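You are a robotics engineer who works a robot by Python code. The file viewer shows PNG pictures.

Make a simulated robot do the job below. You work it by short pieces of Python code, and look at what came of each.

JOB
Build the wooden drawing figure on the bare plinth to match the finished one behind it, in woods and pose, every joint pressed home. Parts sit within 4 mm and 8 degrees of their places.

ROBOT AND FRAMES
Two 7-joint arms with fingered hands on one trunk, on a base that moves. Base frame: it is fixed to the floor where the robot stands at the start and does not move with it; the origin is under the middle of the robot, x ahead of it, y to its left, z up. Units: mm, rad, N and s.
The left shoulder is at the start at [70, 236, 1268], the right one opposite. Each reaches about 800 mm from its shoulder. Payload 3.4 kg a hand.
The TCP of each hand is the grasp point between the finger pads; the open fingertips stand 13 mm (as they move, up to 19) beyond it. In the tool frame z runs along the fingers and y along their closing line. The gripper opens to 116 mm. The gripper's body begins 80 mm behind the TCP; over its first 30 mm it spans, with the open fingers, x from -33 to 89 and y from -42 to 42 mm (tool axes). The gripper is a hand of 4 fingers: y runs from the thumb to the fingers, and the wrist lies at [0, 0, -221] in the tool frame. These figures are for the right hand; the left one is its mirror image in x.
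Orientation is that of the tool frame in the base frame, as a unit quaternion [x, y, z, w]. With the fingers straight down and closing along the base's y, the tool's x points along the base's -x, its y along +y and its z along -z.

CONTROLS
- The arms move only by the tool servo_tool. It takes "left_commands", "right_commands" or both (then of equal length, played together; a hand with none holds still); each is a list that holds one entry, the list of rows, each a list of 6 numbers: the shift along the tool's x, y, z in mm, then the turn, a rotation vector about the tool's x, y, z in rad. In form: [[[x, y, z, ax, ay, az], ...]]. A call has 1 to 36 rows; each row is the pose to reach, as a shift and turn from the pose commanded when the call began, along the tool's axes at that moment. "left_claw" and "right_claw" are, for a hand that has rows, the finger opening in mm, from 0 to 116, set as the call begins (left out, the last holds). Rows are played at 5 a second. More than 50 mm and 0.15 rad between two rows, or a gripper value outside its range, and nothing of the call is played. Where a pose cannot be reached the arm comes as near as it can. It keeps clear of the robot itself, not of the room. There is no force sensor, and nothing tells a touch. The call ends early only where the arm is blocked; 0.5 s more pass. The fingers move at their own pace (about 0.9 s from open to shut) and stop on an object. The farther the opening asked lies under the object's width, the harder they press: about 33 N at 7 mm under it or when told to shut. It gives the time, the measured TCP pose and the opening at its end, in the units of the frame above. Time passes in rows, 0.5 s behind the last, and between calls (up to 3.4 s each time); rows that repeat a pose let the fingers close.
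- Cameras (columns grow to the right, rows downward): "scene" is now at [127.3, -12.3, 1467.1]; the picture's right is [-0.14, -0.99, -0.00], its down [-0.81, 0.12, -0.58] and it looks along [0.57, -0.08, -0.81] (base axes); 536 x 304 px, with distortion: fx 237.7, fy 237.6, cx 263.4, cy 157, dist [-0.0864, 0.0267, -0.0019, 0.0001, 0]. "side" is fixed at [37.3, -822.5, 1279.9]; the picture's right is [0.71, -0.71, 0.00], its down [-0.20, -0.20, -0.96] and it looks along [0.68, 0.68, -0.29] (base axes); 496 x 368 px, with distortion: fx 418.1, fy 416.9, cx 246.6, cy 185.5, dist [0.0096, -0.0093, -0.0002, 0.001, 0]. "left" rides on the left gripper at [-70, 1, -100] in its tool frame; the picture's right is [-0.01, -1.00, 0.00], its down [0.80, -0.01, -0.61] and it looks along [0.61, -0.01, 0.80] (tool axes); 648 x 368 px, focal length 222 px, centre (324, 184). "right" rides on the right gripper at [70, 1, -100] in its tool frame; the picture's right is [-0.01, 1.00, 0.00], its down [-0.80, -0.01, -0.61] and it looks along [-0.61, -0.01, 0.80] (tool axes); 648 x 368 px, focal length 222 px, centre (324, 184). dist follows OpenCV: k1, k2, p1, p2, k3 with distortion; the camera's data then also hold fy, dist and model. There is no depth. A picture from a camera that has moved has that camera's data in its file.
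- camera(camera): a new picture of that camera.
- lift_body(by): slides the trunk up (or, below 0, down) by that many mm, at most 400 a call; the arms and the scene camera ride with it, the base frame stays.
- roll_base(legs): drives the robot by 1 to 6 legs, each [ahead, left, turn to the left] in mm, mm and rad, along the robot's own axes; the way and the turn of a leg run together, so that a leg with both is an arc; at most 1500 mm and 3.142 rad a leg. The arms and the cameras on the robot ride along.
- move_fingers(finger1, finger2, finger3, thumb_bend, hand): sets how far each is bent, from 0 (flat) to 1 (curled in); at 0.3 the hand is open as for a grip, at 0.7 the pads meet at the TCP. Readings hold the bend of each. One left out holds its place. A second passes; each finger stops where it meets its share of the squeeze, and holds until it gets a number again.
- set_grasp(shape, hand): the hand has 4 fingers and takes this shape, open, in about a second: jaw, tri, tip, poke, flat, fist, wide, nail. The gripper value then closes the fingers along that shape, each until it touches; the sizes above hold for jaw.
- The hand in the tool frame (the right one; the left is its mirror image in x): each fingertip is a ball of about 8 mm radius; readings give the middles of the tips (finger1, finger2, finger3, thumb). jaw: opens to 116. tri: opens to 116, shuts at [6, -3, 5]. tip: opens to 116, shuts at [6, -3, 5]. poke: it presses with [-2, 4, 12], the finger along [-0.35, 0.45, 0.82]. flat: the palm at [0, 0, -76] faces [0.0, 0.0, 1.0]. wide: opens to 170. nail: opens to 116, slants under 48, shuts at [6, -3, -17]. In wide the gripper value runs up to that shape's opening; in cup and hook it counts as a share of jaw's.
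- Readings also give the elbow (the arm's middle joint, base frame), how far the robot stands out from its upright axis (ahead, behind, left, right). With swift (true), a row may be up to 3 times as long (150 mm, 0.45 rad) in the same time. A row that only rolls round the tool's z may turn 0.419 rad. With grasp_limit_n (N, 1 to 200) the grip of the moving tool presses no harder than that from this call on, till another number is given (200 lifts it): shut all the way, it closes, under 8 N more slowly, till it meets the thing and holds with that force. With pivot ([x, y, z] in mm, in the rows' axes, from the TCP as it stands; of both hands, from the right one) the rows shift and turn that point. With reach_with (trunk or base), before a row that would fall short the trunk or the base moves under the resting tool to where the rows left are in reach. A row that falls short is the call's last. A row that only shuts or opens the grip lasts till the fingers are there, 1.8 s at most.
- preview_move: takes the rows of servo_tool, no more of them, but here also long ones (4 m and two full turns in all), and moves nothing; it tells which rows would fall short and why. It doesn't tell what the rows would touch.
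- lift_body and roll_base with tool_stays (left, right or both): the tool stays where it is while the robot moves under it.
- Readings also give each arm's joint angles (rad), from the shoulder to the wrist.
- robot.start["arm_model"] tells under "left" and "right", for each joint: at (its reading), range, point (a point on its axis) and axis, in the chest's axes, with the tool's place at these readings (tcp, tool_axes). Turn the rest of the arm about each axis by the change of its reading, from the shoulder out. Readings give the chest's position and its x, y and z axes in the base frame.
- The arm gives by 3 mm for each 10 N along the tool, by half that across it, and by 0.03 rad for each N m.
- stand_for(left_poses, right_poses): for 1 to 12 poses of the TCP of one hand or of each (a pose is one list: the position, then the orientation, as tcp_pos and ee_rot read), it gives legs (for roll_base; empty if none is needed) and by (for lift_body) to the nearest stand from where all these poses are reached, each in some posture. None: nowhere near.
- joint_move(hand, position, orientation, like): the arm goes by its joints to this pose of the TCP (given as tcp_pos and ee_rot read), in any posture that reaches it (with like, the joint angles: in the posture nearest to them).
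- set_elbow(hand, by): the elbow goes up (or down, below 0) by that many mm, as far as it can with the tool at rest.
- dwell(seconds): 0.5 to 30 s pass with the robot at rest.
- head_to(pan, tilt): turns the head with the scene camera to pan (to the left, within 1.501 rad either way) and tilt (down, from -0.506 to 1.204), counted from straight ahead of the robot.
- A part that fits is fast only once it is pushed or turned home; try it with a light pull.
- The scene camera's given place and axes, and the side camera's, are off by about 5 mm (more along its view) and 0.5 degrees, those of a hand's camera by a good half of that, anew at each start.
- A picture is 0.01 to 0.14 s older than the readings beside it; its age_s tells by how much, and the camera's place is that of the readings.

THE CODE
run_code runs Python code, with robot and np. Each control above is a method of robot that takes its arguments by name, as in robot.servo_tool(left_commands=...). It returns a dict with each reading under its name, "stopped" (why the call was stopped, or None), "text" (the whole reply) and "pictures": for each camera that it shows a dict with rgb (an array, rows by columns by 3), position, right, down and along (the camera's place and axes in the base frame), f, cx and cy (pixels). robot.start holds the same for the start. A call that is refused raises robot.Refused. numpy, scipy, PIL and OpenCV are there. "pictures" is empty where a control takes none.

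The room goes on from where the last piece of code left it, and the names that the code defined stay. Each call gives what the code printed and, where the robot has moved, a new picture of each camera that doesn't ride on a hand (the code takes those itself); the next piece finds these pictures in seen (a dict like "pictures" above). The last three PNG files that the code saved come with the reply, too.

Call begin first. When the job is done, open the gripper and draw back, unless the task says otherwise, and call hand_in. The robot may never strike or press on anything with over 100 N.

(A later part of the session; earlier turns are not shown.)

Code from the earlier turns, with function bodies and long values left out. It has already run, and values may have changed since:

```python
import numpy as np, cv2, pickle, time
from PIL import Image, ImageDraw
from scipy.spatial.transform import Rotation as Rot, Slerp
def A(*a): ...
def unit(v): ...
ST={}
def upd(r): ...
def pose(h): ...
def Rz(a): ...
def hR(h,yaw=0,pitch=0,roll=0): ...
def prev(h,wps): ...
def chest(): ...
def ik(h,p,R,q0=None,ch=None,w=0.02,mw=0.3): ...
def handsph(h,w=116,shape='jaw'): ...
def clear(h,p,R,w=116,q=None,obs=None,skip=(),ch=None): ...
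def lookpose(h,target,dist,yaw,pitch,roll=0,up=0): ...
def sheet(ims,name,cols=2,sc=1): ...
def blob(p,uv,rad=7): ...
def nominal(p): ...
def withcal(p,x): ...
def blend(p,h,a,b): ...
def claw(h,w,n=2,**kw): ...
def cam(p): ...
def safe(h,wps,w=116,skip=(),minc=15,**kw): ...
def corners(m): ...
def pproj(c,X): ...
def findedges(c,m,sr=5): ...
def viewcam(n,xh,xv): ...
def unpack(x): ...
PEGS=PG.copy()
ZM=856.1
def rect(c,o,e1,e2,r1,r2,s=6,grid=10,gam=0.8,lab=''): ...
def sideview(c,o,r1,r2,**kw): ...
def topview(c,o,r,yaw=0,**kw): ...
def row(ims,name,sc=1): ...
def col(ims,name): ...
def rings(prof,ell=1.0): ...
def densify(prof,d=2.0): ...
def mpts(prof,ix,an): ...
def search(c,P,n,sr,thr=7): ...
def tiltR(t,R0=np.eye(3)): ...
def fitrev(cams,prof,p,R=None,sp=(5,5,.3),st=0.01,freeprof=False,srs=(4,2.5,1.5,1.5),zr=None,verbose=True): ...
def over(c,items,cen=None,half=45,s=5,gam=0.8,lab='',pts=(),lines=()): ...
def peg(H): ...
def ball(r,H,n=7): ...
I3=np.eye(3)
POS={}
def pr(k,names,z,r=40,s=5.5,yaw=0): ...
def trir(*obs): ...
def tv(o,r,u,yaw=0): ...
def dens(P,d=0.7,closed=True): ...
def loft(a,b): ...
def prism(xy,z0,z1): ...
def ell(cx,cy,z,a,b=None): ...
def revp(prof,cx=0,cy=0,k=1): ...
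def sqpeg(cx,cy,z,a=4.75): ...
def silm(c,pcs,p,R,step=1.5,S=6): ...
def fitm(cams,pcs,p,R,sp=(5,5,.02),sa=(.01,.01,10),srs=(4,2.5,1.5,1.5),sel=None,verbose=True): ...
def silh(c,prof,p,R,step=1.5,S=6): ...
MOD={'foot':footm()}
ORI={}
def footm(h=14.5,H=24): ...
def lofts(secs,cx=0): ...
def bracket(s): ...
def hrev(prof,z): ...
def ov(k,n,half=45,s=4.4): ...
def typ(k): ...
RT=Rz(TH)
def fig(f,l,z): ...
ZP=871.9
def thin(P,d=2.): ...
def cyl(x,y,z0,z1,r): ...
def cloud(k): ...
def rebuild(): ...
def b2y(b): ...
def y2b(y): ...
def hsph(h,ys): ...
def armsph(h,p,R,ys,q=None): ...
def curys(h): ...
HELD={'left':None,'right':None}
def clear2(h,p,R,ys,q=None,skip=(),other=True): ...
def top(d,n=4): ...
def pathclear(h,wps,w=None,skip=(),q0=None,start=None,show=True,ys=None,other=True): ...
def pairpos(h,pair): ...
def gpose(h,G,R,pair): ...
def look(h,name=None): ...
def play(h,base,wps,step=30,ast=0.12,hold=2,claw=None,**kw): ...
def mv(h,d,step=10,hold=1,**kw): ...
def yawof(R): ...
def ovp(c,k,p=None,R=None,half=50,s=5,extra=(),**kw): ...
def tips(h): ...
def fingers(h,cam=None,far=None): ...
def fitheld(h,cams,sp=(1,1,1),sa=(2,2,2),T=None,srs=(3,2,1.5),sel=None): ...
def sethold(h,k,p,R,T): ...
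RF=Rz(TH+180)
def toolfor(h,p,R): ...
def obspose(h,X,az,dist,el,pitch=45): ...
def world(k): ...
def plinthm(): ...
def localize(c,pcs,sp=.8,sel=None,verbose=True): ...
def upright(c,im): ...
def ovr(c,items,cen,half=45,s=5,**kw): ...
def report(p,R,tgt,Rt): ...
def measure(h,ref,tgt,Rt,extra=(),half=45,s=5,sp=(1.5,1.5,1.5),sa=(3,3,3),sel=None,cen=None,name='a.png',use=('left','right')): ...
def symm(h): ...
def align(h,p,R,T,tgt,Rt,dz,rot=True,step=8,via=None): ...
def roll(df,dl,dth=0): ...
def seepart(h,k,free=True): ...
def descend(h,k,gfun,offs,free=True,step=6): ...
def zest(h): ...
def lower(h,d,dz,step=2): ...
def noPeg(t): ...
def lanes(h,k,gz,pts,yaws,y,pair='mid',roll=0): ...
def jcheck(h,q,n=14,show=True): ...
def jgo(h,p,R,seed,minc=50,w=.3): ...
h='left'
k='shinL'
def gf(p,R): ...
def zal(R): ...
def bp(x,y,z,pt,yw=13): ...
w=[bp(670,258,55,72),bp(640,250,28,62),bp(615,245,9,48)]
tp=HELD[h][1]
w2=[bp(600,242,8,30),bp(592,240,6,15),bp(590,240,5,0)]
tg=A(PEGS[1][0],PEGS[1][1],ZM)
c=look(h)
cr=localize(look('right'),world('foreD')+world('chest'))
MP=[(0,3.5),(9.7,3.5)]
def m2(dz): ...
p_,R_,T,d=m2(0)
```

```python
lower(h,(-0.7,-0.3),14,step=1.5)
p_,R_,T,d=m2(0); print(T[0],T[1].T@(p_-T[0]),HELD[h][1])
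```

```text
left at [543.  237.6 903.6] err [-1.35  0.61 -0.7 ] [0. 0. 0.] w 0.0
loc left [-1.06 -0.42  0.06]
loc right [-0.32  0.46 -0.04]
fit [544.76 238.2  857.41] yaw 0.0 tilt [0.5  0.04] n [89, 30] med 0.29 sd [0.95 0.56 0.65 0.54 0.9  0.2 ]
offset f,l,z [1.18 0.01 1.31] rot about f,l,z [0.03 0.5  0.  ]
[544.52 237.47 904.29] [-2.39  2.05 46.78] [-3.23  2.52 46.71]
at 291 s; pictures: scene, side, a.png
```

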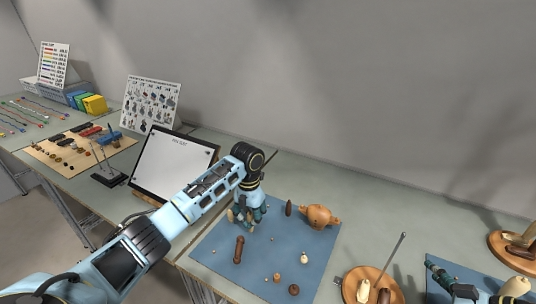

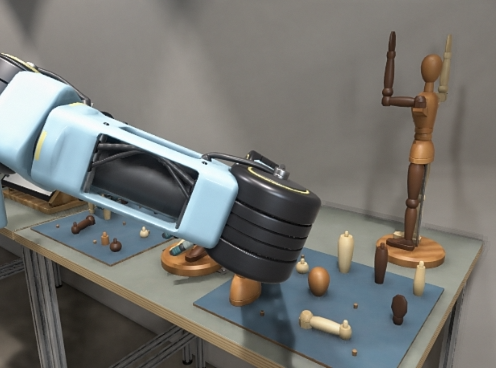

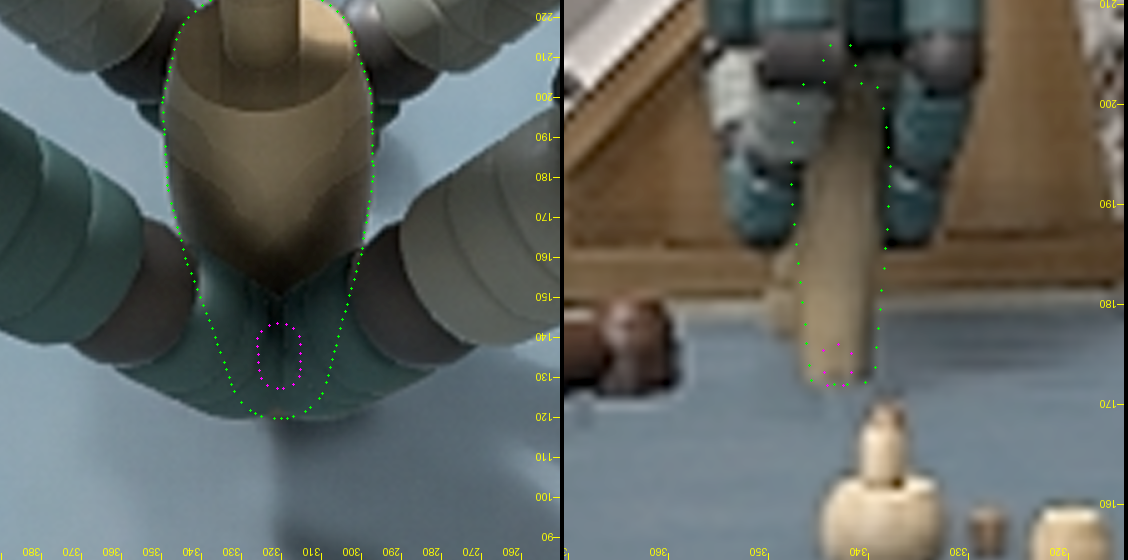

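```python
mv(h,(0,0,-1.3),step=1.3); claw(h,50,4); HELD[h]=None; POS[k],ORI[k]=tg.copy(),I3; rebuild()
def gf(p,R): return gpose(h,p+A(0,0,57),hR(h,0,50),'far')
pg,Rg=gf(POS[k],I3); b=pose(h)
safe(h,[(b[0]+A(0,0,70),b[1]),(pg+A(-12,0,50),Rg)],minc=3,hold=1,step=15)
fingers(h,cam=y2b(50),far=y2b(27))
c,p_,R_=descend(h,k,gf,[(-12,0,12),(0,0,0)],free=False,step=8)
row([c['rgb'],ovp(c,k,p_,R_,half=75,s=2.45,pts=tips(h))],'a.png'); print(top(clear2(h,*pose(h),curys(h))))
```

```text
left at [543.6 236.2 902.7] err [ 0.6 -1.4  0.4] [0. 0. 0.] w 0.0
clear [('shinL', 17.3), ('handL', 26.2), ('uarmD', 36.2), ('table', 45.8)] ikerr 0.0 margin 0.15 q [ 0.37  1.36 -0.66  2.13  0.63 -0.75  2.43]
left at [540.1 236.7 979.5] err [-0.19 -1.33 -1.11] [-0.15  0.1   0.06] w 49.9
tips [[-18.9, 49.7, 5.6], [19.4, 29.2, 4.9], [18.8, -29.5, 3.9], [-19.5, -49.8, 4.7]] bend [0.41, 0.56, 0.56, 0.4] w 84.7 None
fit [542.6  237.39 856.1 ] yaw -0.0 tilt [0. 0.] n [62] med 0.20 sd [0.22 0.2  0.04 0.02 0.02 0.02]
left at [541.  238.3 942.5] err [ 1.71  0.91 -0.11] [-0.01 -0.16 -0.51] w 84.8
fit [543.22 238.05 856.1 ] yaw -0.0 tilt [0. 0.] n [79] med 0.22 sd [0.16 0.13 0.04 0.02 0.02 0.02]
left at [551.4 238.2 930.2] err [-0.51  0.15 -0.41] [ 0.06 -0.31  0.15] w 84.8
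fit [543.29 238.49 856.1 ] yaw -0.0 tilt [0. 0.] n [85] med 0.18 sd [0.12 0.11 0.04 0.02 0.02 0.02]
grasp error (tool axes) [0.06 0.08 0.08] world [ 0.02  0.08 -0.1 ]
[('shinL', 8.9), ('handL', 26.5), ('mpegs', 45.1), ('table', 48.3)]
at 300 s; pictures: scene, side, a.png
```

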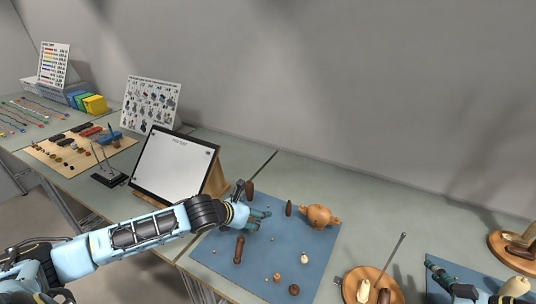

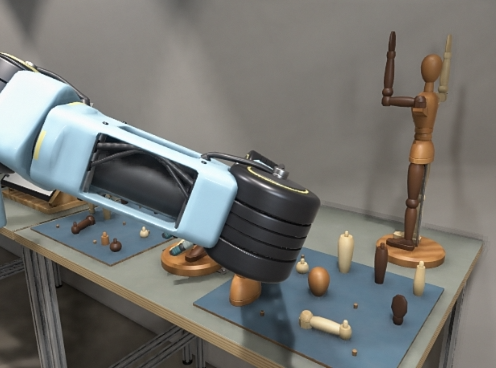

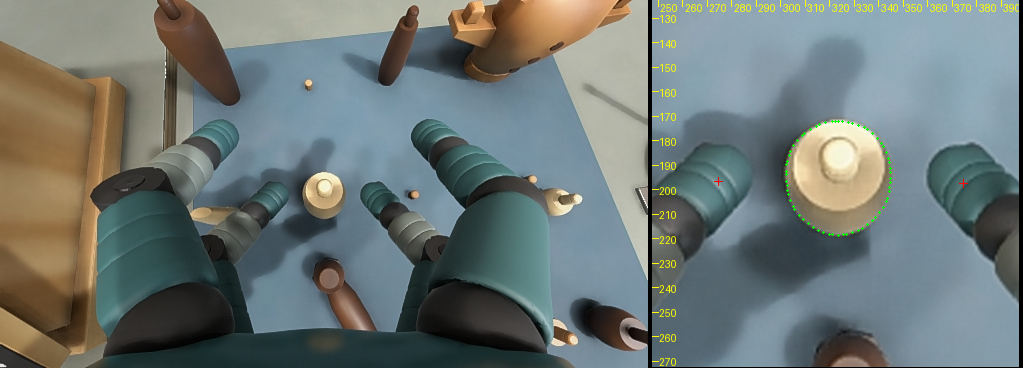

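```python
def own(h,cen,half=45,s=5):
    c=look(h); return ovr(c,[],c['T'][0]+c['T'][1]@cen,half=half,s=s,pts=tips(h))
pc=pairpos(h,'far'); ims=[own(h,pc,40,4.5)]
fingers(h,far=0.72); ims.append(own(h,pc,40,4.5))
mv(h,(0,0,4),step=2); ims.append(own(h,pc,40,4.5)); print(ST['left_fingertips'])
upd(robot.dwell(seconds=8)); ims.append(own(h,pc,40,4.5)); print(ST['left_fingertips'])
row(ims,'a.png')
```

```text
tips [[-18.9, 49.7, 5.6], [18.7, 18.9, 6.7], [19.7, -16.5, 6.2], [-19.5, -49.8, 4.7]] bend [0.41, 0.63, 0.63, 0.4] w 84.8 None
left at [551.9 237.8 935.4] err [ 0.7 -0.1  0.8] [0. 0. 0.] w 84.8
[[-18.9, 49.7, 5.6], [18.7, 18.9, 6.7], [19.7, -16.5, 6.2], [-19.5, -49.8, 4.7]]
[[-18.9, 49.7, 5.6], [18.7, 18.9, 6.7], [19.7, -16.5, 6.2], [-19.5, -49.8, 4.7]]
at 310 s; pictures: scene, side, a.png
```

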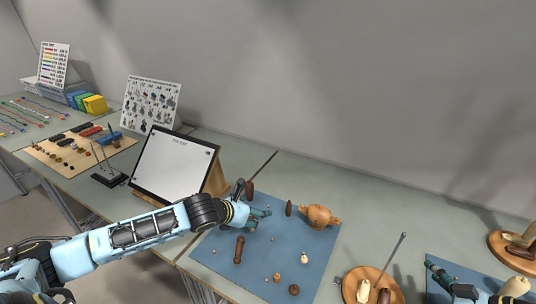

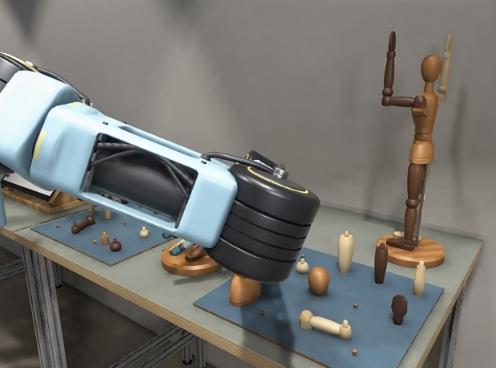

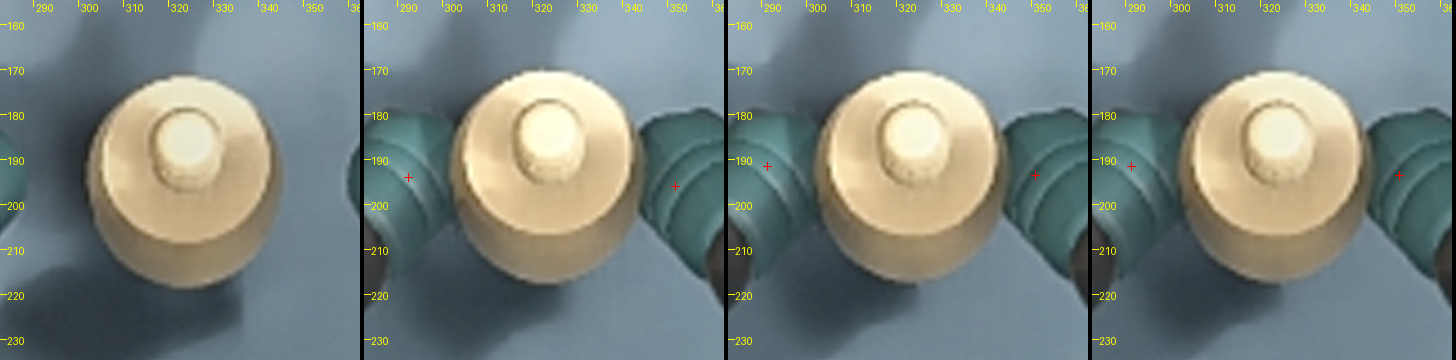

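```python
c,p_,R_=look(h),None,None; T=c['T']
sethold(h,k,T[0]+T[1]@pairpos(h,'far')+A(1,0,-57.6),I3,T)
mv(h,(0,0,20),step=4); im=own(h,pc,40,4.5); row([ims[-1],im],'a.png')
def hclear(h,pa,Ra,ysa,o,pb,Rb,ysb):
    C,r=armsph(h,pa,Ra,ysa);C2,r2=armsph(o,pb,Rb,ysb); return float((np.linalg.norm(C[:,None]-C2[None],axis=-1)-r[:,None]-r2[None]).min())
tgt=fig(0,24,ZP+24.5)
for yw in(-10,-20,-30,-45,-60,-80):
    p,R=gpose(h,tgt+A(0,0,57),hR(h,yw,50),'far'); q,e,mg=ik(h,p,R,A(ST['left_joint angles']),w=.1)
    print(yw,top(clear2(h,p,R,(50,27),other=False),2),q,'%.1f'%e,[(az,round(hclear(h,p+A(0,0,10),R,(50,27),'right',*obspose('right',tgt+A(0,0,10),az,205,12),(94,94)))) for az in(40,55,70,85)])
for az in(40,55,70,85):
    p,R=obspose('right',tgt+A(0,0,10),az,205,12); q,e,mg=ik('right',p,R,A(ST['right_joint angles']),w=.1); print(az,top(clear2('right',p,R,(94,94),other=False),2),q,'%.1f'%e)
```

```text
in hand [62.63 -0.04 42.21]
left at [552.1 237.4 955.9] err [ 0.  -0.5  0.5] [0. 0. 0.] w 84.8
-10 [('footL', 0.2), ('rod', 10.9)] [ 0.51  0.17 -0.95  1.91 -0.04 -1.38  2.3 ] 0.0 [(40, 31), (55, 37), (70, 37), (85, 40)]
-20 [('footL', 0.3), ('rod', 11.7)] [ 0.53  0.26 -0.92  1.93  0.15 -1.27  2.15] 0.0 [(40, 35), (55, 37), (70, 38), (85, 44)]
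-30 [('footL', 0.2), ('rod', 11.9)] [ 0.56  0.34 -0.9   1.93  0.35 -1.16  1.98] 0.0 [(40, 37), (55, 37), (70, 42), (85, 47)]
-45 [('footL', 0.2), ('rod', 11.6)] [ 0.62  0.41 -0.88  1.87  0.7  -1.04  1.66] 0.0 [(40, 37), (55, 42), (70, 47), (85, 49)]
-60 [('footL', 0.2), ('rod', 11.7)] [ 0.65  0.4  -0.81  1.75  1.03 -1.06  1.23] 0.0 [(40, 42), (55, 47), (70, 49), (85, 49)]
-80 [('footL', 0.2), ('rod', 11.6)] [ 0.7   0.28 -0.7   1.5   1.3  -1.28  0.73] 0.0 [(40, 48), (55, 49), (70, 49), (85, 52)]
40 [('pelvis', 55.1), ('table', 59.5)] [ 0.3   0.82 -0.84  2.3  -2.77  1.09  2.16] 0.0
55 [('pelvis', 50.4), ('table', 59.5)] [ 0.44  0.98 -0.87  2.19 -2.34  0.84  1.78] 0.0
70 [('pelvis', 21.5), ('table', 59.5)] [ 0.73  1.06 -1.1   2.   -1.8   0.72  1.24] 0.0
85 [('pelvis', 7.3), ('table', 59.5)] [ 0.83  0.96 -1.11  1.75 -1.42  0.89  0.7 ] 0.0
at 312 s; pictures: scene, side, a.png
```

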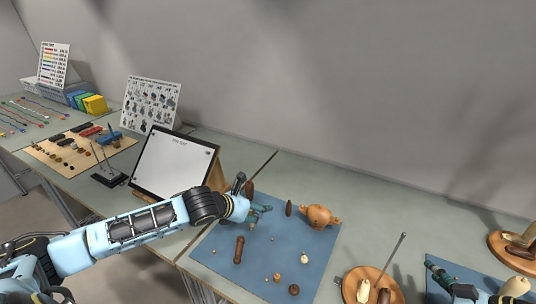

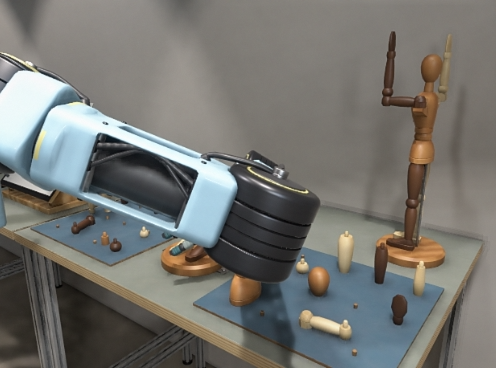

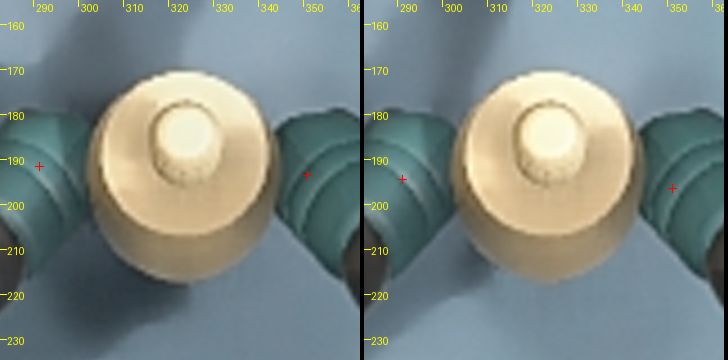

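```python
def gotoobs(o,X,az,dist,el,minc=8,up=35,pitch=45):
    po,Ro=obspose(o,X,az,dist,el,pitch); b=pose(o); bk=-(Rz(az)@A(25,0,0))
    ok=safe(o,[(b[0]+A(0,0,up),b[1]),(po+bk+A(0,0,up),Ro),(po,Ro)],minc=minc,hold=1); print(ST[o+'_joint angles']); return ok
gotoobs('right',tgt+A(0,0,15),55,205,12)
Rt_=hR(h,-35,50); pt_=tgt-Rt_@HELD[h][1]; bk=-(Rz(-35)@A(1,0,0))
p0,R0=pose(h)
ok=safe(h,[(p0+A(0,0,45),R0),(pt_+bk*70+A(0,0,40),Rt_),(pt_+A(0,0,22),Rt_)],minc=6,hold=1,step=20); print(ST['left_joint angles'])
if ok:
    ref=plinthm()+world('footD')+world('footL')
    p_,R_,T,cs=measure(h,ref,tgt,Rz(-35)@I3,[(MOD['foot'],POS['footL'],RF)],half=66,s=5,sa=(4,4,.01),sp=(3,3,2),cen=tgt+A(0,0,45))
```

```text
clear [('pelvis', 31.6), ('plinth', 63.9), ('table', 64.5), ('elbowD', 65.9)] ikerr 0.0 margin 0.18 q [ 0.67  1.07 -1.11  2.2  -2.34  0.76  1.91]
right at [ 514.1 -173.5  931.5] err [-0.52  1.51 -1.31] [ 0.36 -0.19  0.15] w 168.3
[0.688, 1.075, -1.145, 2.215, -2.363, 0.745, 1.936]
clear [('rod', 12.4), ('footL', 13.6), ('mpegs', 29.0), ('otherarm', 37.7)] ikerr 0.0 margin 0.22 q [ 0.64  0.38 -0.9   1.95  0.5  -1.16  1.92]
left at [ 566.5 -113.7  994.8] err [ 0.12 -0.53  1.28] [0.17 0.25 0.12] w 84.8
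[0.637, 0.382, -0.899, 1.958, 0.504, -1.168, 1.92]
loc left [-0.5  -0.1   0.51]
loc right [-0.1   0.06 -0.29]
fit [ 561.46 -108.68  918.27] yaw -35.1 tilt [-0.09 -0.72] n [72, 131] med 0.23 sd [0.73 1.03 0.25 0.98 0.72 0.02]
offset f,l,z [ 1.57 -0.24 21.87] rot about f,l,z [ 0.7  -0.18 -0.1 ]
at 320 s; pictures: scene, side, a.png
```

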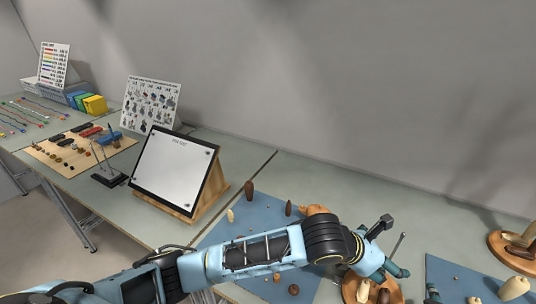

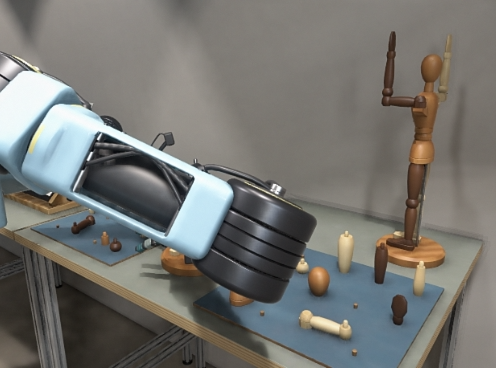

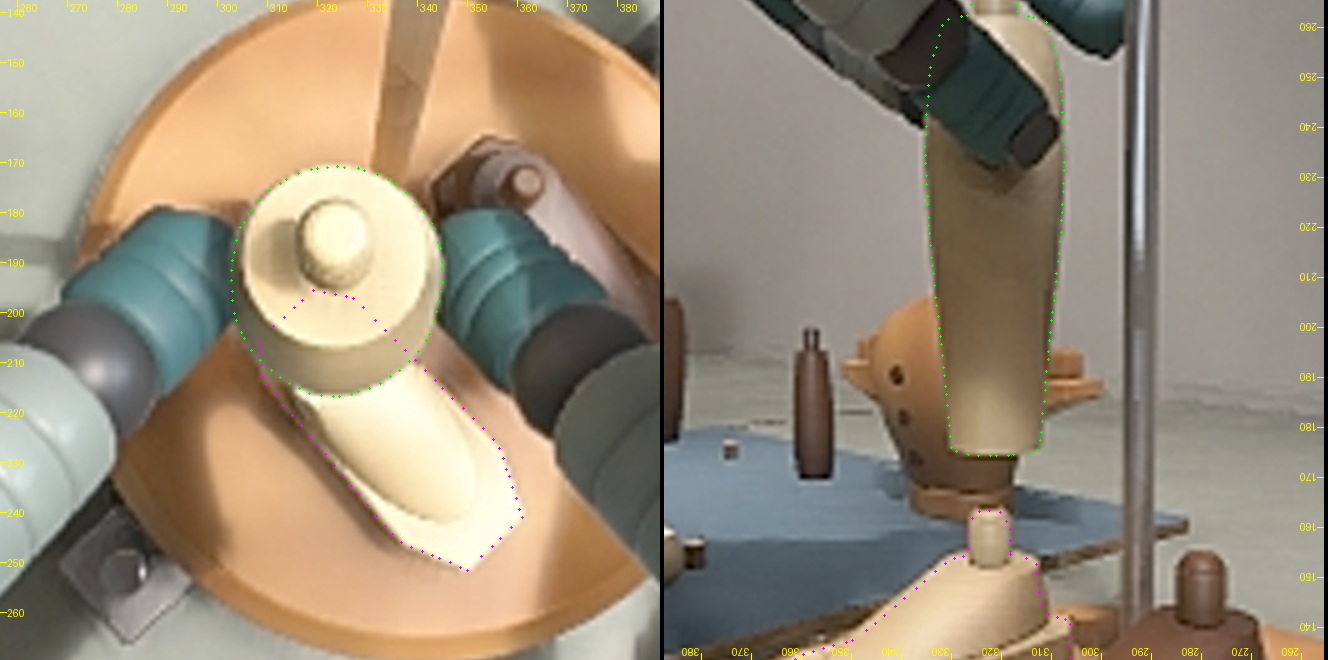

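```python
def plumb(R): return zal(R).T@R
sethold(h,k,p_,R_,T)
align(h,p_,R_,T,tgt,plumb(R_),13,step=4)
EX=[(MOD['foot'],POS['footL'],RF)]
p_,R_,T,cs=measure(h,ref,tgt,plumb(R_),EX,half=50,s=6,sa=(1,1,.01),sp=(1,1,1),cen=tgt+A(0,0,30))
```

```text
in hand [62.98  0.56 42.92]
left at [ 565.7 -113.7  986.8] err [-0.58 -1.03  1.56] [-0.03  0.08 -0.09] w 84.8
loc left [ 0.05 -1.27  0.55]
loc right [-0.63 -0.23  0.15]
fit [ 559.6  -108.81  910.46] yaw -35.2 tilt [-0.03 -0.13] n [73, 128] med 0.22 sd [0.55 0.77 0.24 0.73 0.54 0.02]
offset f,l,z [-0.29 -0.12 14.06] rot about f,l,z [ 0.13 -0.05 -0.1 ]
at 321 s; pictures: scene, side, a.png
```

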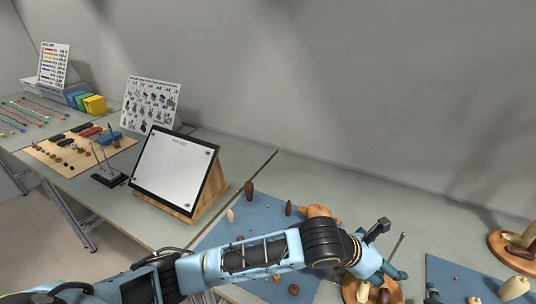

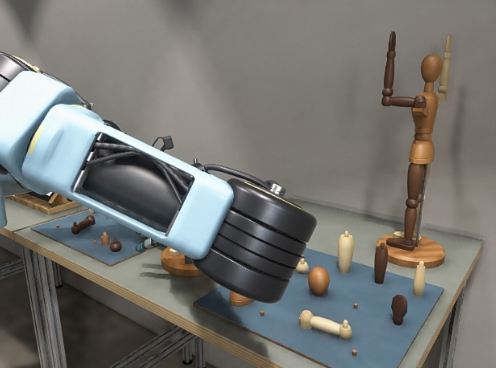

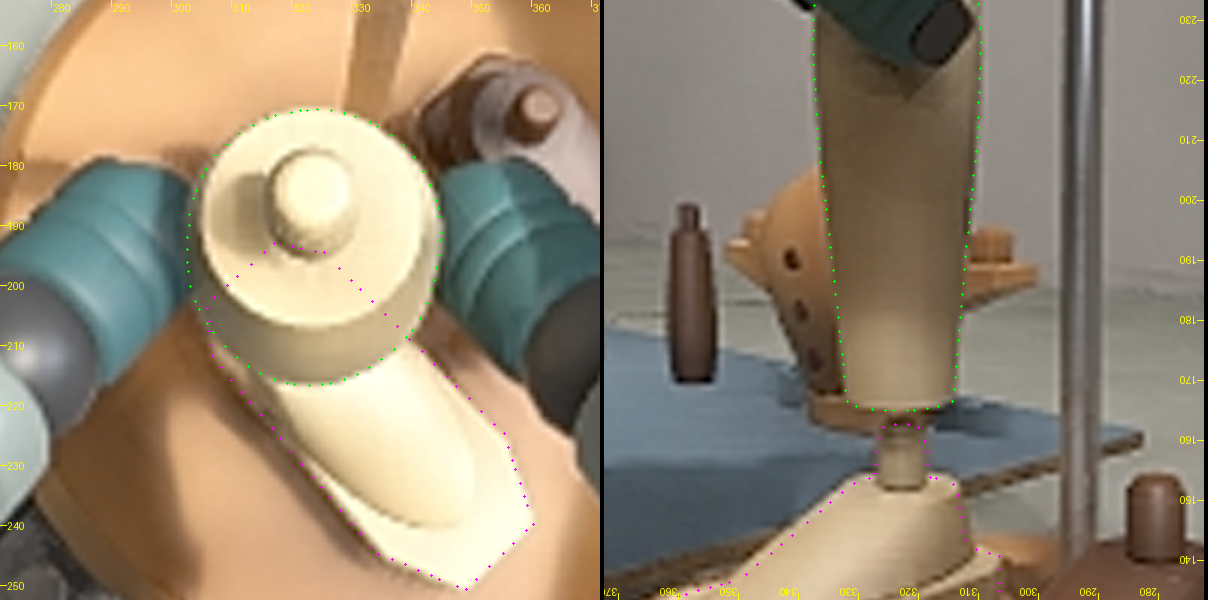

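```python
def gapview(o,tgt,ref,r=(-22,22),z=(-14,18),s=8,gam=.75,lab=''):
    c=localize(look(o),ref,verbose=False); return sideview(c,tgt,r,z,s=s,gam=gam,lab=lab),c
d,_=report(p_,R_,tgt,plumb(R_)); ims=[]
lower(h,d,d[2]-4.5)
for dz in(0,-2.5,-2.5,-2,-2):
    if dz: mv(h,(0,0,dz),step=1.25)
    p_,R_,T,cs=measure(h,ref,tgt,plumb(R_),EX,half=50,s=6,sa=(1,1,.01),sp=(1,1,2),cen=tgt+A(0,0,30),name=None); print('T',T[0],ST['left_fingertips'][1:3])
    ims.append(sideview(cs[1],tgt,(-22,22),(-26,18),s=7.5,gam=.8))
    if RT.T.dot(p_-tgt)[2]>6: break
row(ims,'a.png')
```

```text
offset f,l,z [-0.29 -0.12 14.06] rot about f,l,z [ 0.13 -0.05 -0.  ]
left at [ 565.8 -112.2  976.2] err [-0.17  1.34 -1.04] [-0.03 -0.1   0.02] w 84.8
loc left [0.47 0.27 0.2 ]
loc right [-0.65 -0.2   0.16]
fit [ 559.88 -108.74  900.02] yaw -35.2 tilt [-0.97  0.25] n [72, 124] med 0.23 sd [0.59 0.81 0.36 0.77 0.57 0.02]
offset f,l,z [ 0.01 -0.09  3.62] rot about f,l,z [-0.37 -0.93  0.02]
T [ 565.46 -112.62  976.  ] [[18.7, 18.9, 6.7], [19.7, -16.5, 6.2]]
left at [ 565.9 -112.8  972.3] err [ 0.1 -0.6 -1.4] [0. 0. 0.] w 84.8
loc left [-0.08 -0.47  0.02]
loc right [-0.52 -0.28  0.24]
fit [ 559.94 -108.51  896.57] yaw -35.2 tilt [-0.69  0.13] n [70, 123] med 0.24 sd [0.56 0.76 0.29 0.72 0.54 0.02]
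offset f,l,z [0.09 0.13 0.17] rot about f,l,z [-0.23 -0.67 -0.01]
T [ 565.7  -112.47  972.6 ] [[18.7, 18.9, 6.7], [19.7, -16.5, 6.2]]
left at [ 565.3 -112.7  971.5] err [-0.6  0.1  1.7] [-0.05 -0.15 -0.02] w 84.8
loc left [-0.25 -0.58 -0.37]
loc right [-0.48 -0.31  0.09]
fit [ 559.9  -108.7   896.44] yaw -35.2 tilt [-1.09  0.45] n [74, 120] med 0.28 sd [0.6  0.81 0.34 0.76 0.59 0.02]
offset f,l,z [ 0.03 -0.05  0.04] rot about f,l,z [-0.59 -1.02  0.02]
T [ 564.94 -112.26  971.97] [[18.7, 18.9, 6.7], [19.7, -16.5, 6.2]]
left at [ 565.4 -113.   971. ] err [ 0.1 -0.3  1.5] [ 0.21 -0.02  0.12] w 84.8
loc left [-0.12 -0.11 -0.47]
loc right [-0.61 -0.22  0.1 ]
fit [ 560.02 -108.48  896.63] yaw -35.2 tilt [-0.85 -0.08] n [74, 120] med 0.24 sd [0.54 0.73 0.34 0.7  0.52 0.02]
offset f,l,z [0.18 0.15 0.23] rot about f,l,z [-0.03 -0.85  0.02]
T [ 565.19 -112.64  971.62] [[18.7, 18.9, 6.7], [19.7, -16.5, 6.2]]
left at [ 565.9 -111.4  971.2] err [0.5 1.6 2.2] [-0.11 -0.02 -0.08] w 84.8
loc left [0.84 0.41 0.28]
loc right [-0.58 -0.27  0.07]
fit [ 560.16 -108.15  896.71] yaw -35.2 tilt [-0.88 -0.26] n [72, 117] med 0.26 sd [0.52 0.71 0.3  0.69 0.51 0.02]
offset f,l,z [0.36 0.46 0.31] rot about f,l,z [ 0.14 -0.91 -0.06]
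T [ 564.94 -112.32  970.43] [[18.7, 18.9, 6.7], [19.7, -16.5, 6.2]]
at 326 s; pictures: scene, side, a.png
```

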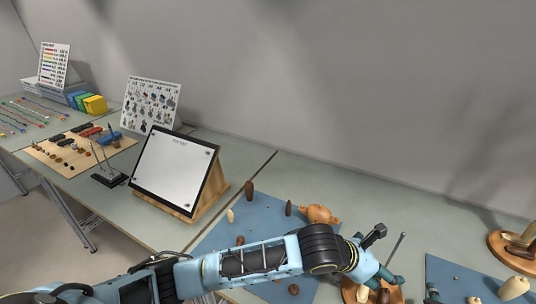

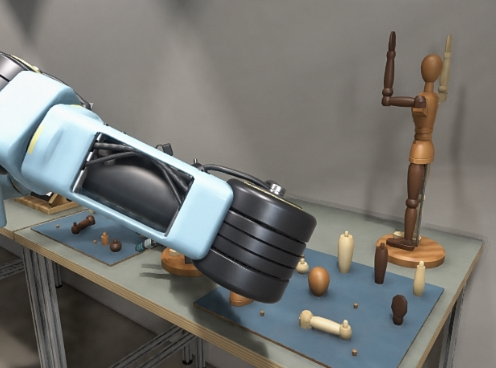

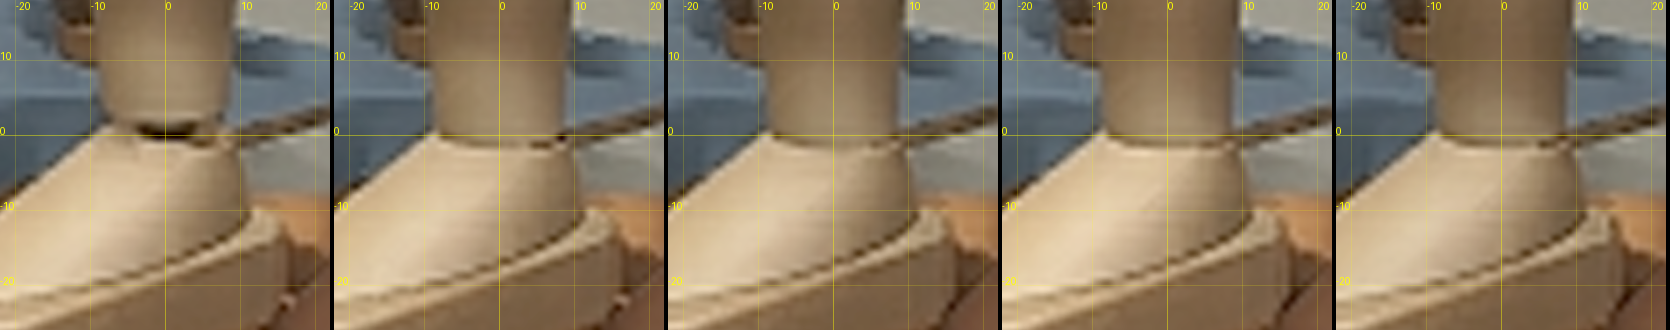

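```python
ims=[]
for dz in(6,3):
    mv(h,(0,0,dz),step=1.5)
    p_,R_,T,cs=measure(h,ref,tgt,plumb(R_),EX,half=50,s=6,sa=(1,1,.01),sp=(1,1,2),cen=tgt+A(0,0,30),name=None); print('T',T[0],ST['left_fingertips'][1:3])
    ims.append(sideview(cs[1],tgt,(-22,22),(-26,18),s=7.5,gam=.8))
mv(h,(0,0,-3),step=1.5)
row(ims,'a.png')
```

```text
left at [ 566.1 -113.3  971.6] err [ 0.2 -1.9 -5.6] [0.05 0.15 0.02] w 84.8
loc left [ 0.74 -0.67  0.38]
loc right [-0.58 -0.22  0.27]
fit [ 560.17 -108.3   896.59] yaw -35.1 tilt [-0.53 -0.52] n [74, 121] med 0.26 sd [0.5  0.68 0.31 0.66 0.49 0.02]
offset f,l,z [0.35 0.31 0.19] rot about f,l,z [ 0.45 -0.6   0.08]
T [ 565.61 -112.67  971.08] [[18.7, 18.9, 6.7], [19.7, -16.5, 6.2]]
left at [ 566.7 -112.7  973.5] err [ 0.6  0.6 -1.1] [-0.1   0.03 -0.05] w 84.8
loc left [0.63 0.27 0.26]
loc right [-0.54 -0.24  0.29]
fit [ 559.85 -108.69  896.44] yaw -35.1 tilt [ 0.03 -0.33] n [72, 121] med 0.27 sd [0.57 0.78 0.35 0.74 0.56 0.02]
offset f,l,z [-0.02 -0.04  0.04] rot about f,l,z [ 0.33 -0.02 -0.02]
T [ 566.19 -113.35  973.56] [[18.7, 18.9, 6.7], [19.7, -16.5, 6.2]]
left at [ 566.2 -112.8  973.1] err [-0.5 -0.1  2.6] [-0.05 -0.15 -0.02] w 84.8
at 328 s; pictures: scene, side, a.png
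```

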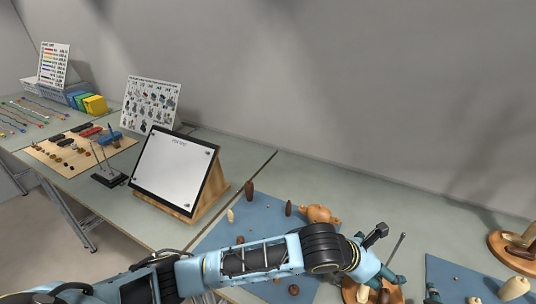

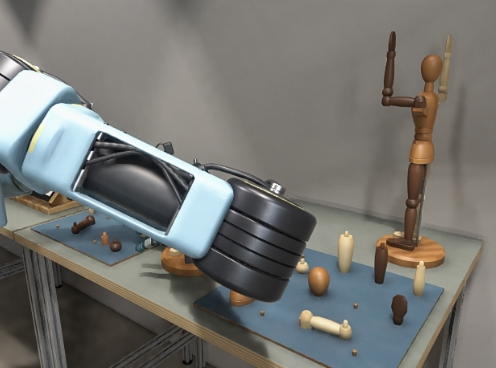

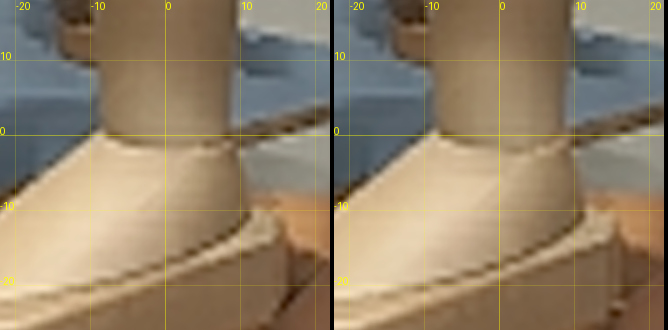

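```python
def release(h,k,tgt,Rt,y,yaw,back=60,up=30):
    fingers(h,far=y2b(y)); HELD[h]=None; POS[k],ORI[k]=A(tgt).copy(),Rt.copy(); rebuild()
    b=pose(h); bk=-(Rz(yaw)@A(1,0,0)); return safe(h,[(b[0]+bk*back*.5+A(0,0,up*.3),b[1]),(b[0]+bk*back+A(0,0,up),b[1])],minc=1.5,step=12,hold=1)
release(h,k,tgt,I3,28,-35,back=70,up=40)
def search_pinch(h,k,tgt,gzs,pts,ycs,pyaws,tyaws,yo,n=4):
    out=[]
    for gz in gzs:
      for pt in pts:
        for yc in ycs:
            a=[(round(top(clear2(h,*gpose(h,POS[k]+A(0,0,gz),hR(h,y,pt),'far'),(yc,yo),skip=[k],other=False),1)[0][1]),y) for y in pyaws]
            b=[(round(top(clear2(h,*gpose(h,tgt+A(0,0,gz),hR(h,y,pt),'far'),(yc,yo),skip=[k],other=False),1)[0][1]),y) for y in tyaws]
            print('gz',gz,'pt',pt,'yc',yc,'pick',[f'{y}:{c}' for c,y in a],'place',[f'{y}:{c}' for c,y in b])
ZJ={'shin':ZP+24.5}; ZJ['knee']=ZJ['shin']+75.5; ZJ['thigh']=ZJ['knee']+21.2; ZJ['pelvis']=ZJ['thigh']+80.2
search_pinch('right','shinD',fig(0,-24,ZJ['shin']),(57,61),(50,58),(36,48),(-10,5,20,35),(20,35,50,65,80),27)
```

```text
tips [[-18.9, 49.7, 5.6], [19.1, 29.0, 5.4], [18.9, -29.0, 5.4], [-19.5, -49.8, 4.7]] bend [0.41, 0.55, 0.56, 0.4] w 84.8 None
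clear [('shinL', 9.5), ('otherarm', 25.2), ('rod', 33.8), ('footL', 50.5)] ikerr 0.0 margin 0.27 q [ 0.53  0.58 -0.83  2.25  0.55 -1.22  1.98]
left at [ 509.5  -73.8 1013.8] err [1.34 0.75 1.7 ] [0. 0. 0.] w 84.8
gz 57 pt 50 yc 36 pick ['-10:3', '5:14', '20:17', '35:9'] place ['20:2', '35:-4', '50:-3', '65:6', '80:15']
gz 57 pt 50 yc 48 pick ['-10:3', '5:14', '20:8', '35:3'] place ['20:0', '35:-5', '50:3', '65:13', '80:24']
gz 57 pt 58 yc 36 pick ['-10:2', '5:15', '20:18', '35:6'] place ['20:2', '35:-3', '50:2', '65:11', '80:20']
gz 57 pt 58 yc 48 pick ['-10:2', '5:14', '20:8', '35:6'] place ['20:0', '35:-3', '50:7', '65:17', '80:24']
gz 61 pt 50 yc 36 pick ['-10:5', '5:15', '20:19', '35:12'] place ['20:2', '35:-1', '50:-1', '65:8', '80:17']
gz 61 pt 50 yc 48 pick ['-10:5', '5:15', '20:10', '35:5'] place ['20:2', '35:-2', '50:5', '65:15', '80:24']
gz 61 pt 58 yc 36 pick ['-10:4', '5:15', '20:20', '35:9'] place ['20:2', '35:1', '50:4', '65:13', '80:21']
gz 61 pt 58 yc 48 pick ['-10:4', '5:15', '20:11', '35:9'] place ['20:2', '35:0', '50:8', '65:19', '80:24']
at 332 s; pictures: scene, side
```

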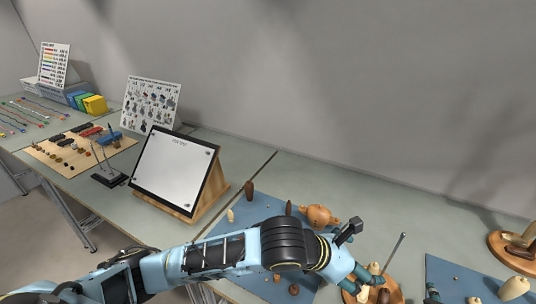

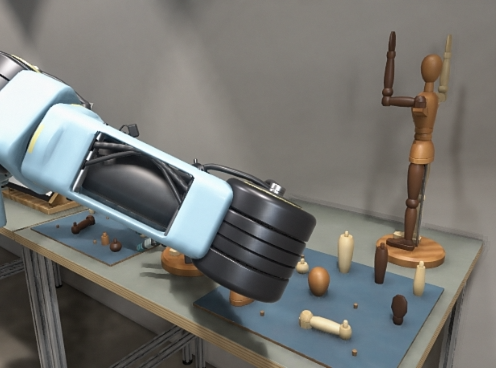

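```python
ok=safe('left',[(A(500,20,1070),hR('left',-30,45))]); 
ok=ok and safe('left',[(A(490,40,1080),hR('left',-25,45,-90))]) and safe('left',[(A(480,40,1080),hR('left',-20,45,-179))]); print(ST['left_joint angles'])
b=pose('right'); ok=ok and safe('right',[(b[0]+A(-15,-20,60),b[1]),(A(520,-300,1070),hR('right',45,45,180))],minc=10); print(ST['right_joint angles'])
roll(0,-62); upd(robot.head_to(pan=0,tilt=0.7))
upd(robot.set_grasp(shape='jaw',hand='right')); upd(robot.set_grasp(shape='wide',hand='left'))
ok=ok and safe('right',[(A(570,-400,1070),hR('right',30,50,90))]) and safe('right',[(A(640,-460,1050),hR('right',12,54,0))]); print(ST['right_joint angles'])
```

```text
clear [('otherarm', 59.0), ('shinL', 69.4), ('rod', 74.5), ('footL', 116.6)] ikerr 0.0 margin 0.16 q [ 0.59  0.79 -0.56  2.35  0.88 -1.4   1.96]
left at [ 497.1   19.9 1070. ] err [-2.9 -0.1  0. ] [-0.03 -0.05 -0.24] w 85.0
clear [('rod', 119.1), ('shinL', 136.7), ('otherarm', 141.6), ('easel', 146.2)] ikerr 0.0 margin 0.06 q [ 0.26 -0.03 -0.12  2.42  0.34 -1.93  2.94]
left at [ 492.1   41.5 1078.2] err [ 2.1  1.5 -1.8] [-0.08 -0.02  0.22] w 85.0
clear [('otherarm', 141.5), ('kneeD', 142.9), ('neck', 144.2), ('rod', 151.1)] ikerr 227.9 margin 0.00 q [ 2.58 -0.4   2.57  2.38 -1.29 -1.3   2.41]
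left hand would fall short: row 1, 2, 3 (row 1: the arm would meet the robot's body; short by 3.0 mm and 0.332 rad; another posture of the arm reaches the last pose; with reach_with the robot looks for a place from which the rows are in reach)
[0.274, 0.061, -0.134, 2.423, 0.412, -1.902, 3.021]
[0.71, 1.079, -1.168, 2.213, -2.361, 0.74, 1.944]
base 59.4 -205.3 0.138 fig [-508.87   -5.25    0.  ] None chest z 1232.7
[0.71, 1.079, -1.168, 2.213, -2.361, 0.74, 1.944]
at 341 s; pictures: scene, side
```

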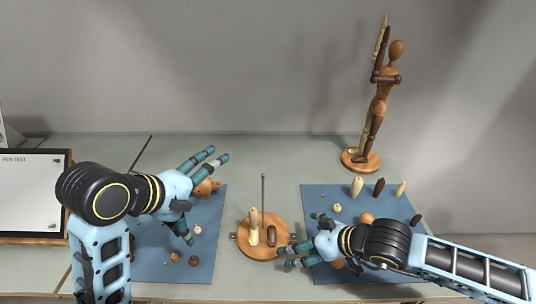

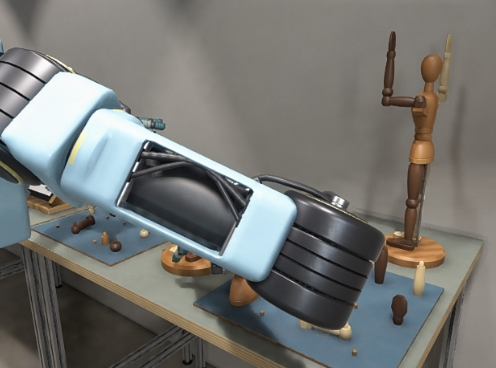

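```python
p,R=pose('right'); print(p,ST['right_fingertips'])
for a in(0,.33,.66,1): print(a,top(clear2('right',p+RT@A(0,69*a,0),R,(94,94),other=False),3))
print('now',top(clear2('right',p,R,curys('right'),A(ST['right_joint angles'])),3))
ok=safe('right',[(p+A(0,0,70),R),(A(540,-330,1070),hR('right',45,45,180))],minc=3)
ok=ok and safe('right',[(A(570,-400,1070),hR('right',30,50,90))]) and safe('right',[(A(620,-440,1050),hR('right',12,45,0))],hold=1); print(ST['right_joint angles'])
c=look('right'); 
for kk in('pelvis','elbowD','kneeL','head','uarmL'):
    p_,R_=fitm([c],MOD[typ(kk)],POS[kk],ORI[kk],srs=(3,2),sa=(.01,.01,.01),verbose=False); print(kk,p_-POS[kk])
Image.fromarray(over(c,[(MOD[typ(kk)],POS[kk],ORI[kk]) for kk in('pelvis','elbowD','kneeL','head','uarmL','shinD')],cen=c['position']+100*c['along'],half=(324,184),s=2.3)).save('a.png')
```

```text
[ 522.5 -236.   932.6] [[19.4, 65.8, 4.0], [-18.7, 65.9, 5.3], [-19.0, -65.7, 4.2], [18.7, -65.0, 5.6]]
0 [('pelvis', 18.3), ('elbowD', 43.5), ('mpegs', 61.8)]
0.33 [('pelvis', 26.5), ('elbowD', 45.4), ('table', 64.1)]
0.66 [('pelvis', 40.7), ('elbowD', 55.5), ('table', 64.1)]
1 [('pelvis', 59.0), ('plinth', 59.5), ('table', 64.1)]
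now [('pelvis', 14.3), ('elbowD', 44.9), ('table', 51.5)]
clear [('pelvis', 25.9), ('elbowD', 54.5), ('table', 65.5), ('plinth', 69.9)] ikerr 0.0 margin 0.13 q [ 0.93  1.47 -0.94  2.38 -1.85  0.86  1.9 ]
right at [ 538.6 -327.5 1069.1] err [-1.4  2.5 -0.9] [ 0.42 -0.02 -0.15] w 115.4
clear [('pelvis', 93.5), ('head', 124.5), ('uarmL', 127.9), ('mpegs', 143.0)] ikerr 0.0 margin 0.12 q [ 0.84  1.67 -0.94  2.38 -2.04  0.66  0.59]
right at [ 571.3 -402.8 1069.2] err [ 1.3 -2.8 -0.8] [-0.1   0.15  0.19] w 115.4
clear [('pelvis', 112.3), ('head', 115.6), ('uarmL', 122.1), ('handD', 132.6)] ikerr 0.0 margin 0.16 q [ 0.85  1.46 -0.91  2.22 -2.22  0.97 -0.73]
right at [ 620.3 -439.5 1051.9] err [0.3 0.5 1.9] [-0.18  0.05  0.11] w 115.4
[0.82, 1.459, -0.874, 2.232, -2.22, 0.99, -0.731]
pelvis [-1.21  1.04 -0.  ]
elbowD [ 0.21 -0.79  0.  ]
kneeL [-0.38 -0.26 -0.  ]
head [-0.27 -0.29 -0.  ]
uarmL [-0.2  -0.76 -0.  ]
at 349 s; pictures: scene, side, a.png
```

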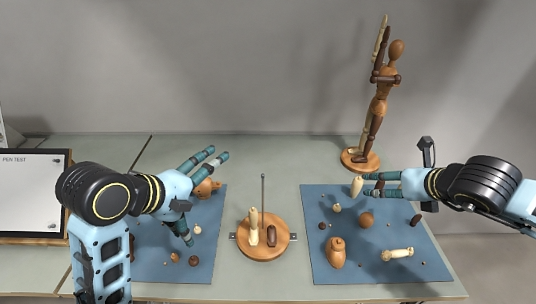

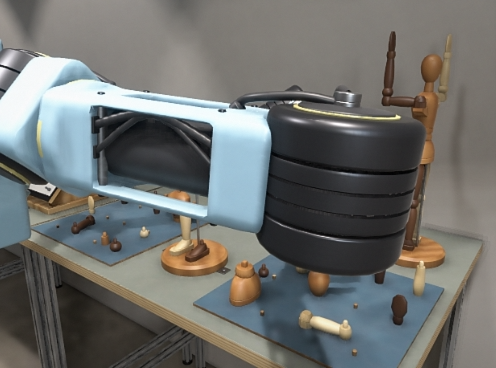

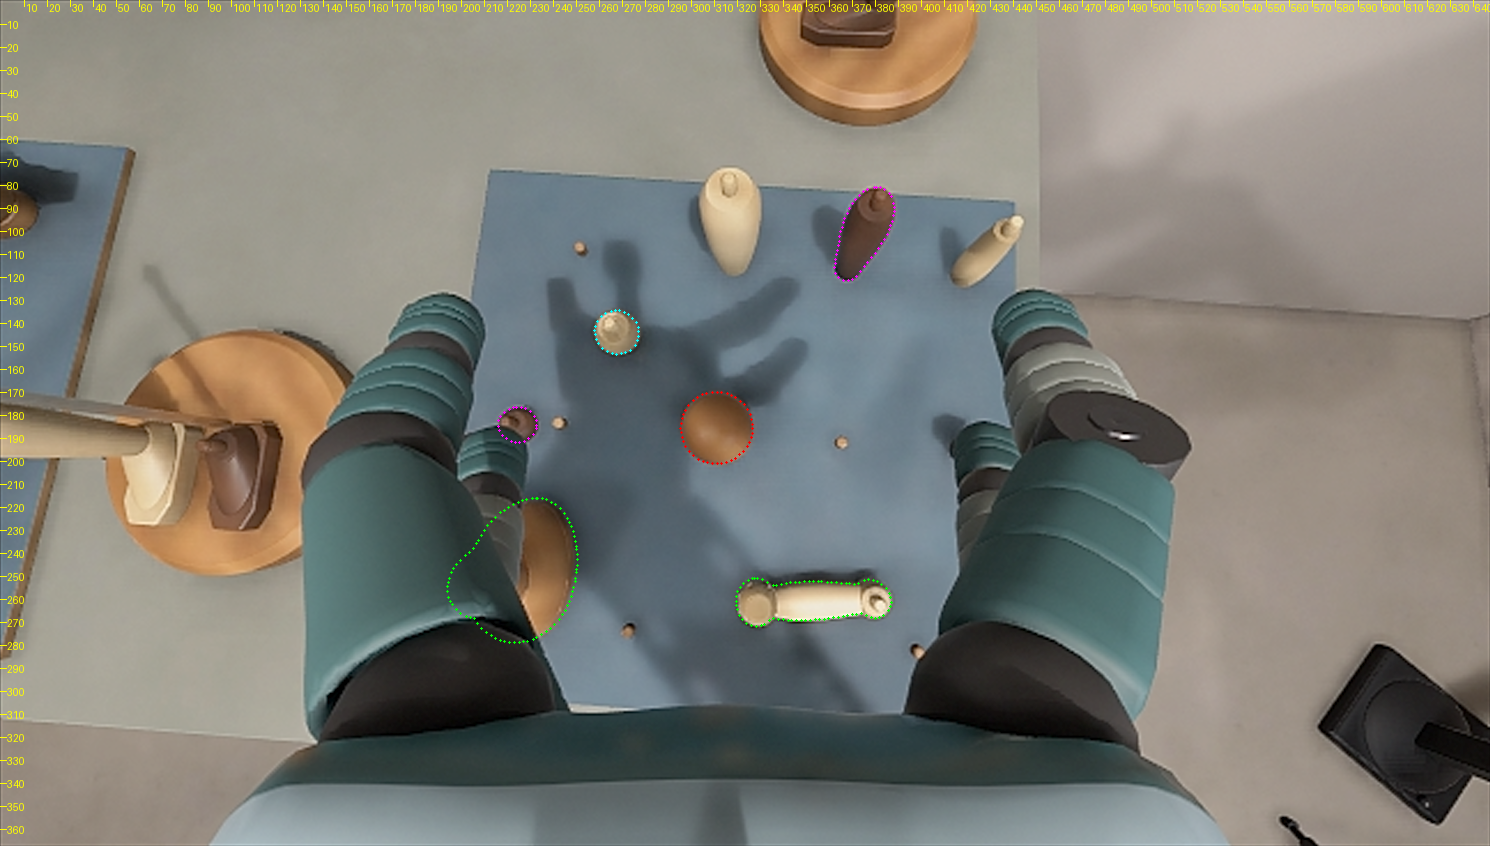

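```python
def must(h,wps,**kw):
    if not safe(h,wps,**kw): raise RuntimeError('step refused or short')
    print('   q',ST[h+'_joint angles'])
def pinch_pick(h,k,gz,yaw,pt,yc,yo,hover=(-30,45),lift=22,minc=4):
    fingers(h,cam=y2b(yc),far=y2b(yo))
    gf=lambda p,R: gpose(h,p+A(0,0,gz),hR(h,yaw,pt),'far')
    pg,Rg=gf(POS[k],I3); fw=Rz(yaw)@A(1,0,0); o=fw*hover[0]+A(0,0,hover[1])
    must(h,[(pg+o+A(0,0,35),Rg),(pg+o,Rg)],minc=minc,hold=2,step=25)
    c_,e_,q_=pathclear(h,[(pg+o*.35,Rg),(pg,Rg)])
    if c_<min(minc,1): raise RuntimeError('approach too close')
    c,p_,R_=descend(h,k,gf,[o*.35,(0,0,0)],free=False,step=8)
    e=c['T'][0]-gf(p_,R_)[0]
    if abs(e@fw)>0.8 or abs(e[2])>1.2:
        c,p_,R_=descend(h,k,gf,[(0,0,0)],free=False,step=8)
    pc=pairpos(h,'far'); ims=[own(h,pc,45,4.5)]
    sethold(h,k,p_+fw*0.7,ORI[k],c['T'])
    fingers(h,far=0.72); ims.append(own(h,pc,45,4.5))
    mv(h,(0,0,lift),step=4); ims.append(own(h,pc,45,4.5)); print(ST[h+'_fingertips']); row(ims,'a.png')
h='right';k='shinD'
pinch_pick(h,k,58,10,54,46,27)
```

```text
tips [[19.4, 47.0, 5.5], [-18.4, 30.9, 6.1], [-19.2, -31.3, 6.1], [18.7, -47.4, 4.5]] bend [0.43, 0.54, 0.54, 0.42] w 79.8 None
clear [('shinD', 35.5), ('thighL', 40.1), ('foreL', 51.7), ('head', 72.9)] ikerr 0.0 margin 0.34 q [ 0.74  1.19 -0.94  1.71 -2.45  0.63 -0.84]
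right at [ 733.5 -483.4  976.8] err [-0.06  0.   -0.38] [ 0.13  0.06 -0.15] w 79.7
   q [0.785, 1.206, -1.011, 1.719, -2.463, 0.614, -0.798]
clear [('shinD', 8.4), ('thighL', 13.5), ('foreL', 25.5), ('table', 49.8)] ikerr 0.0 margin 0.38 q [ 0.79  1.04 -1.04  1.48 -2.49  0.53 -0.87]
fit [ 756.16 -480.3   856.1 ] yaw 0.0 tilt [ 0. -0.] n [67] med 0.17 sd [0.24 0.18 0.04 0.02 0.02 0.02]
right at [ 754.  -479.8  948.5] err [0.85 1.03 0.57] [-0.33  0.02  0.  ] w 79.7
fit [ 756.22 -479.98  856.1 ] yaw 0.0 tilt [0. 0.] n [68] med 0.26 sd [0.2  0.18 0.04 0.02 0.02 0.02]
right at [ 763.  -478.1  931.8] err [-0.55  0.59 -0.38] [-0.1  -0.37  0.11] w 79.7
fit [ 756.21 -479.9   856.1 ] yaw -0.0 tilt [0. 0.] n [73] med 0.25 sd [0.16 0.14 0.04 0.02 0.02 0.02]
grasp error (tool axes) [-0.49 -0.42  0.07] world [-0.3   0.37 -0.44]
in hand [-65.23   0.2   38.83]
tips [[19.4, 47.0, 5.5], [-19.5, 18.5, 6.2], [-19.4, -17.5, 6.5], [18.7, -47.4, 4.5]] bend [0.43, 0.63, 0.62, 0.42] w 79.7 None
right at [ 766.  -477.9  952.4] err [ 3.5  0.  -1.7] [-0.06  0.15 -0.16] w 79.7
[[19.4, 47.0, 5.5], [-18.7, 17.0, 6.0], [-18.7, -19.0, 7.0], [18.7, -47.4, 4.5]]
at 359 s; pictures: scene, side, a.png
```

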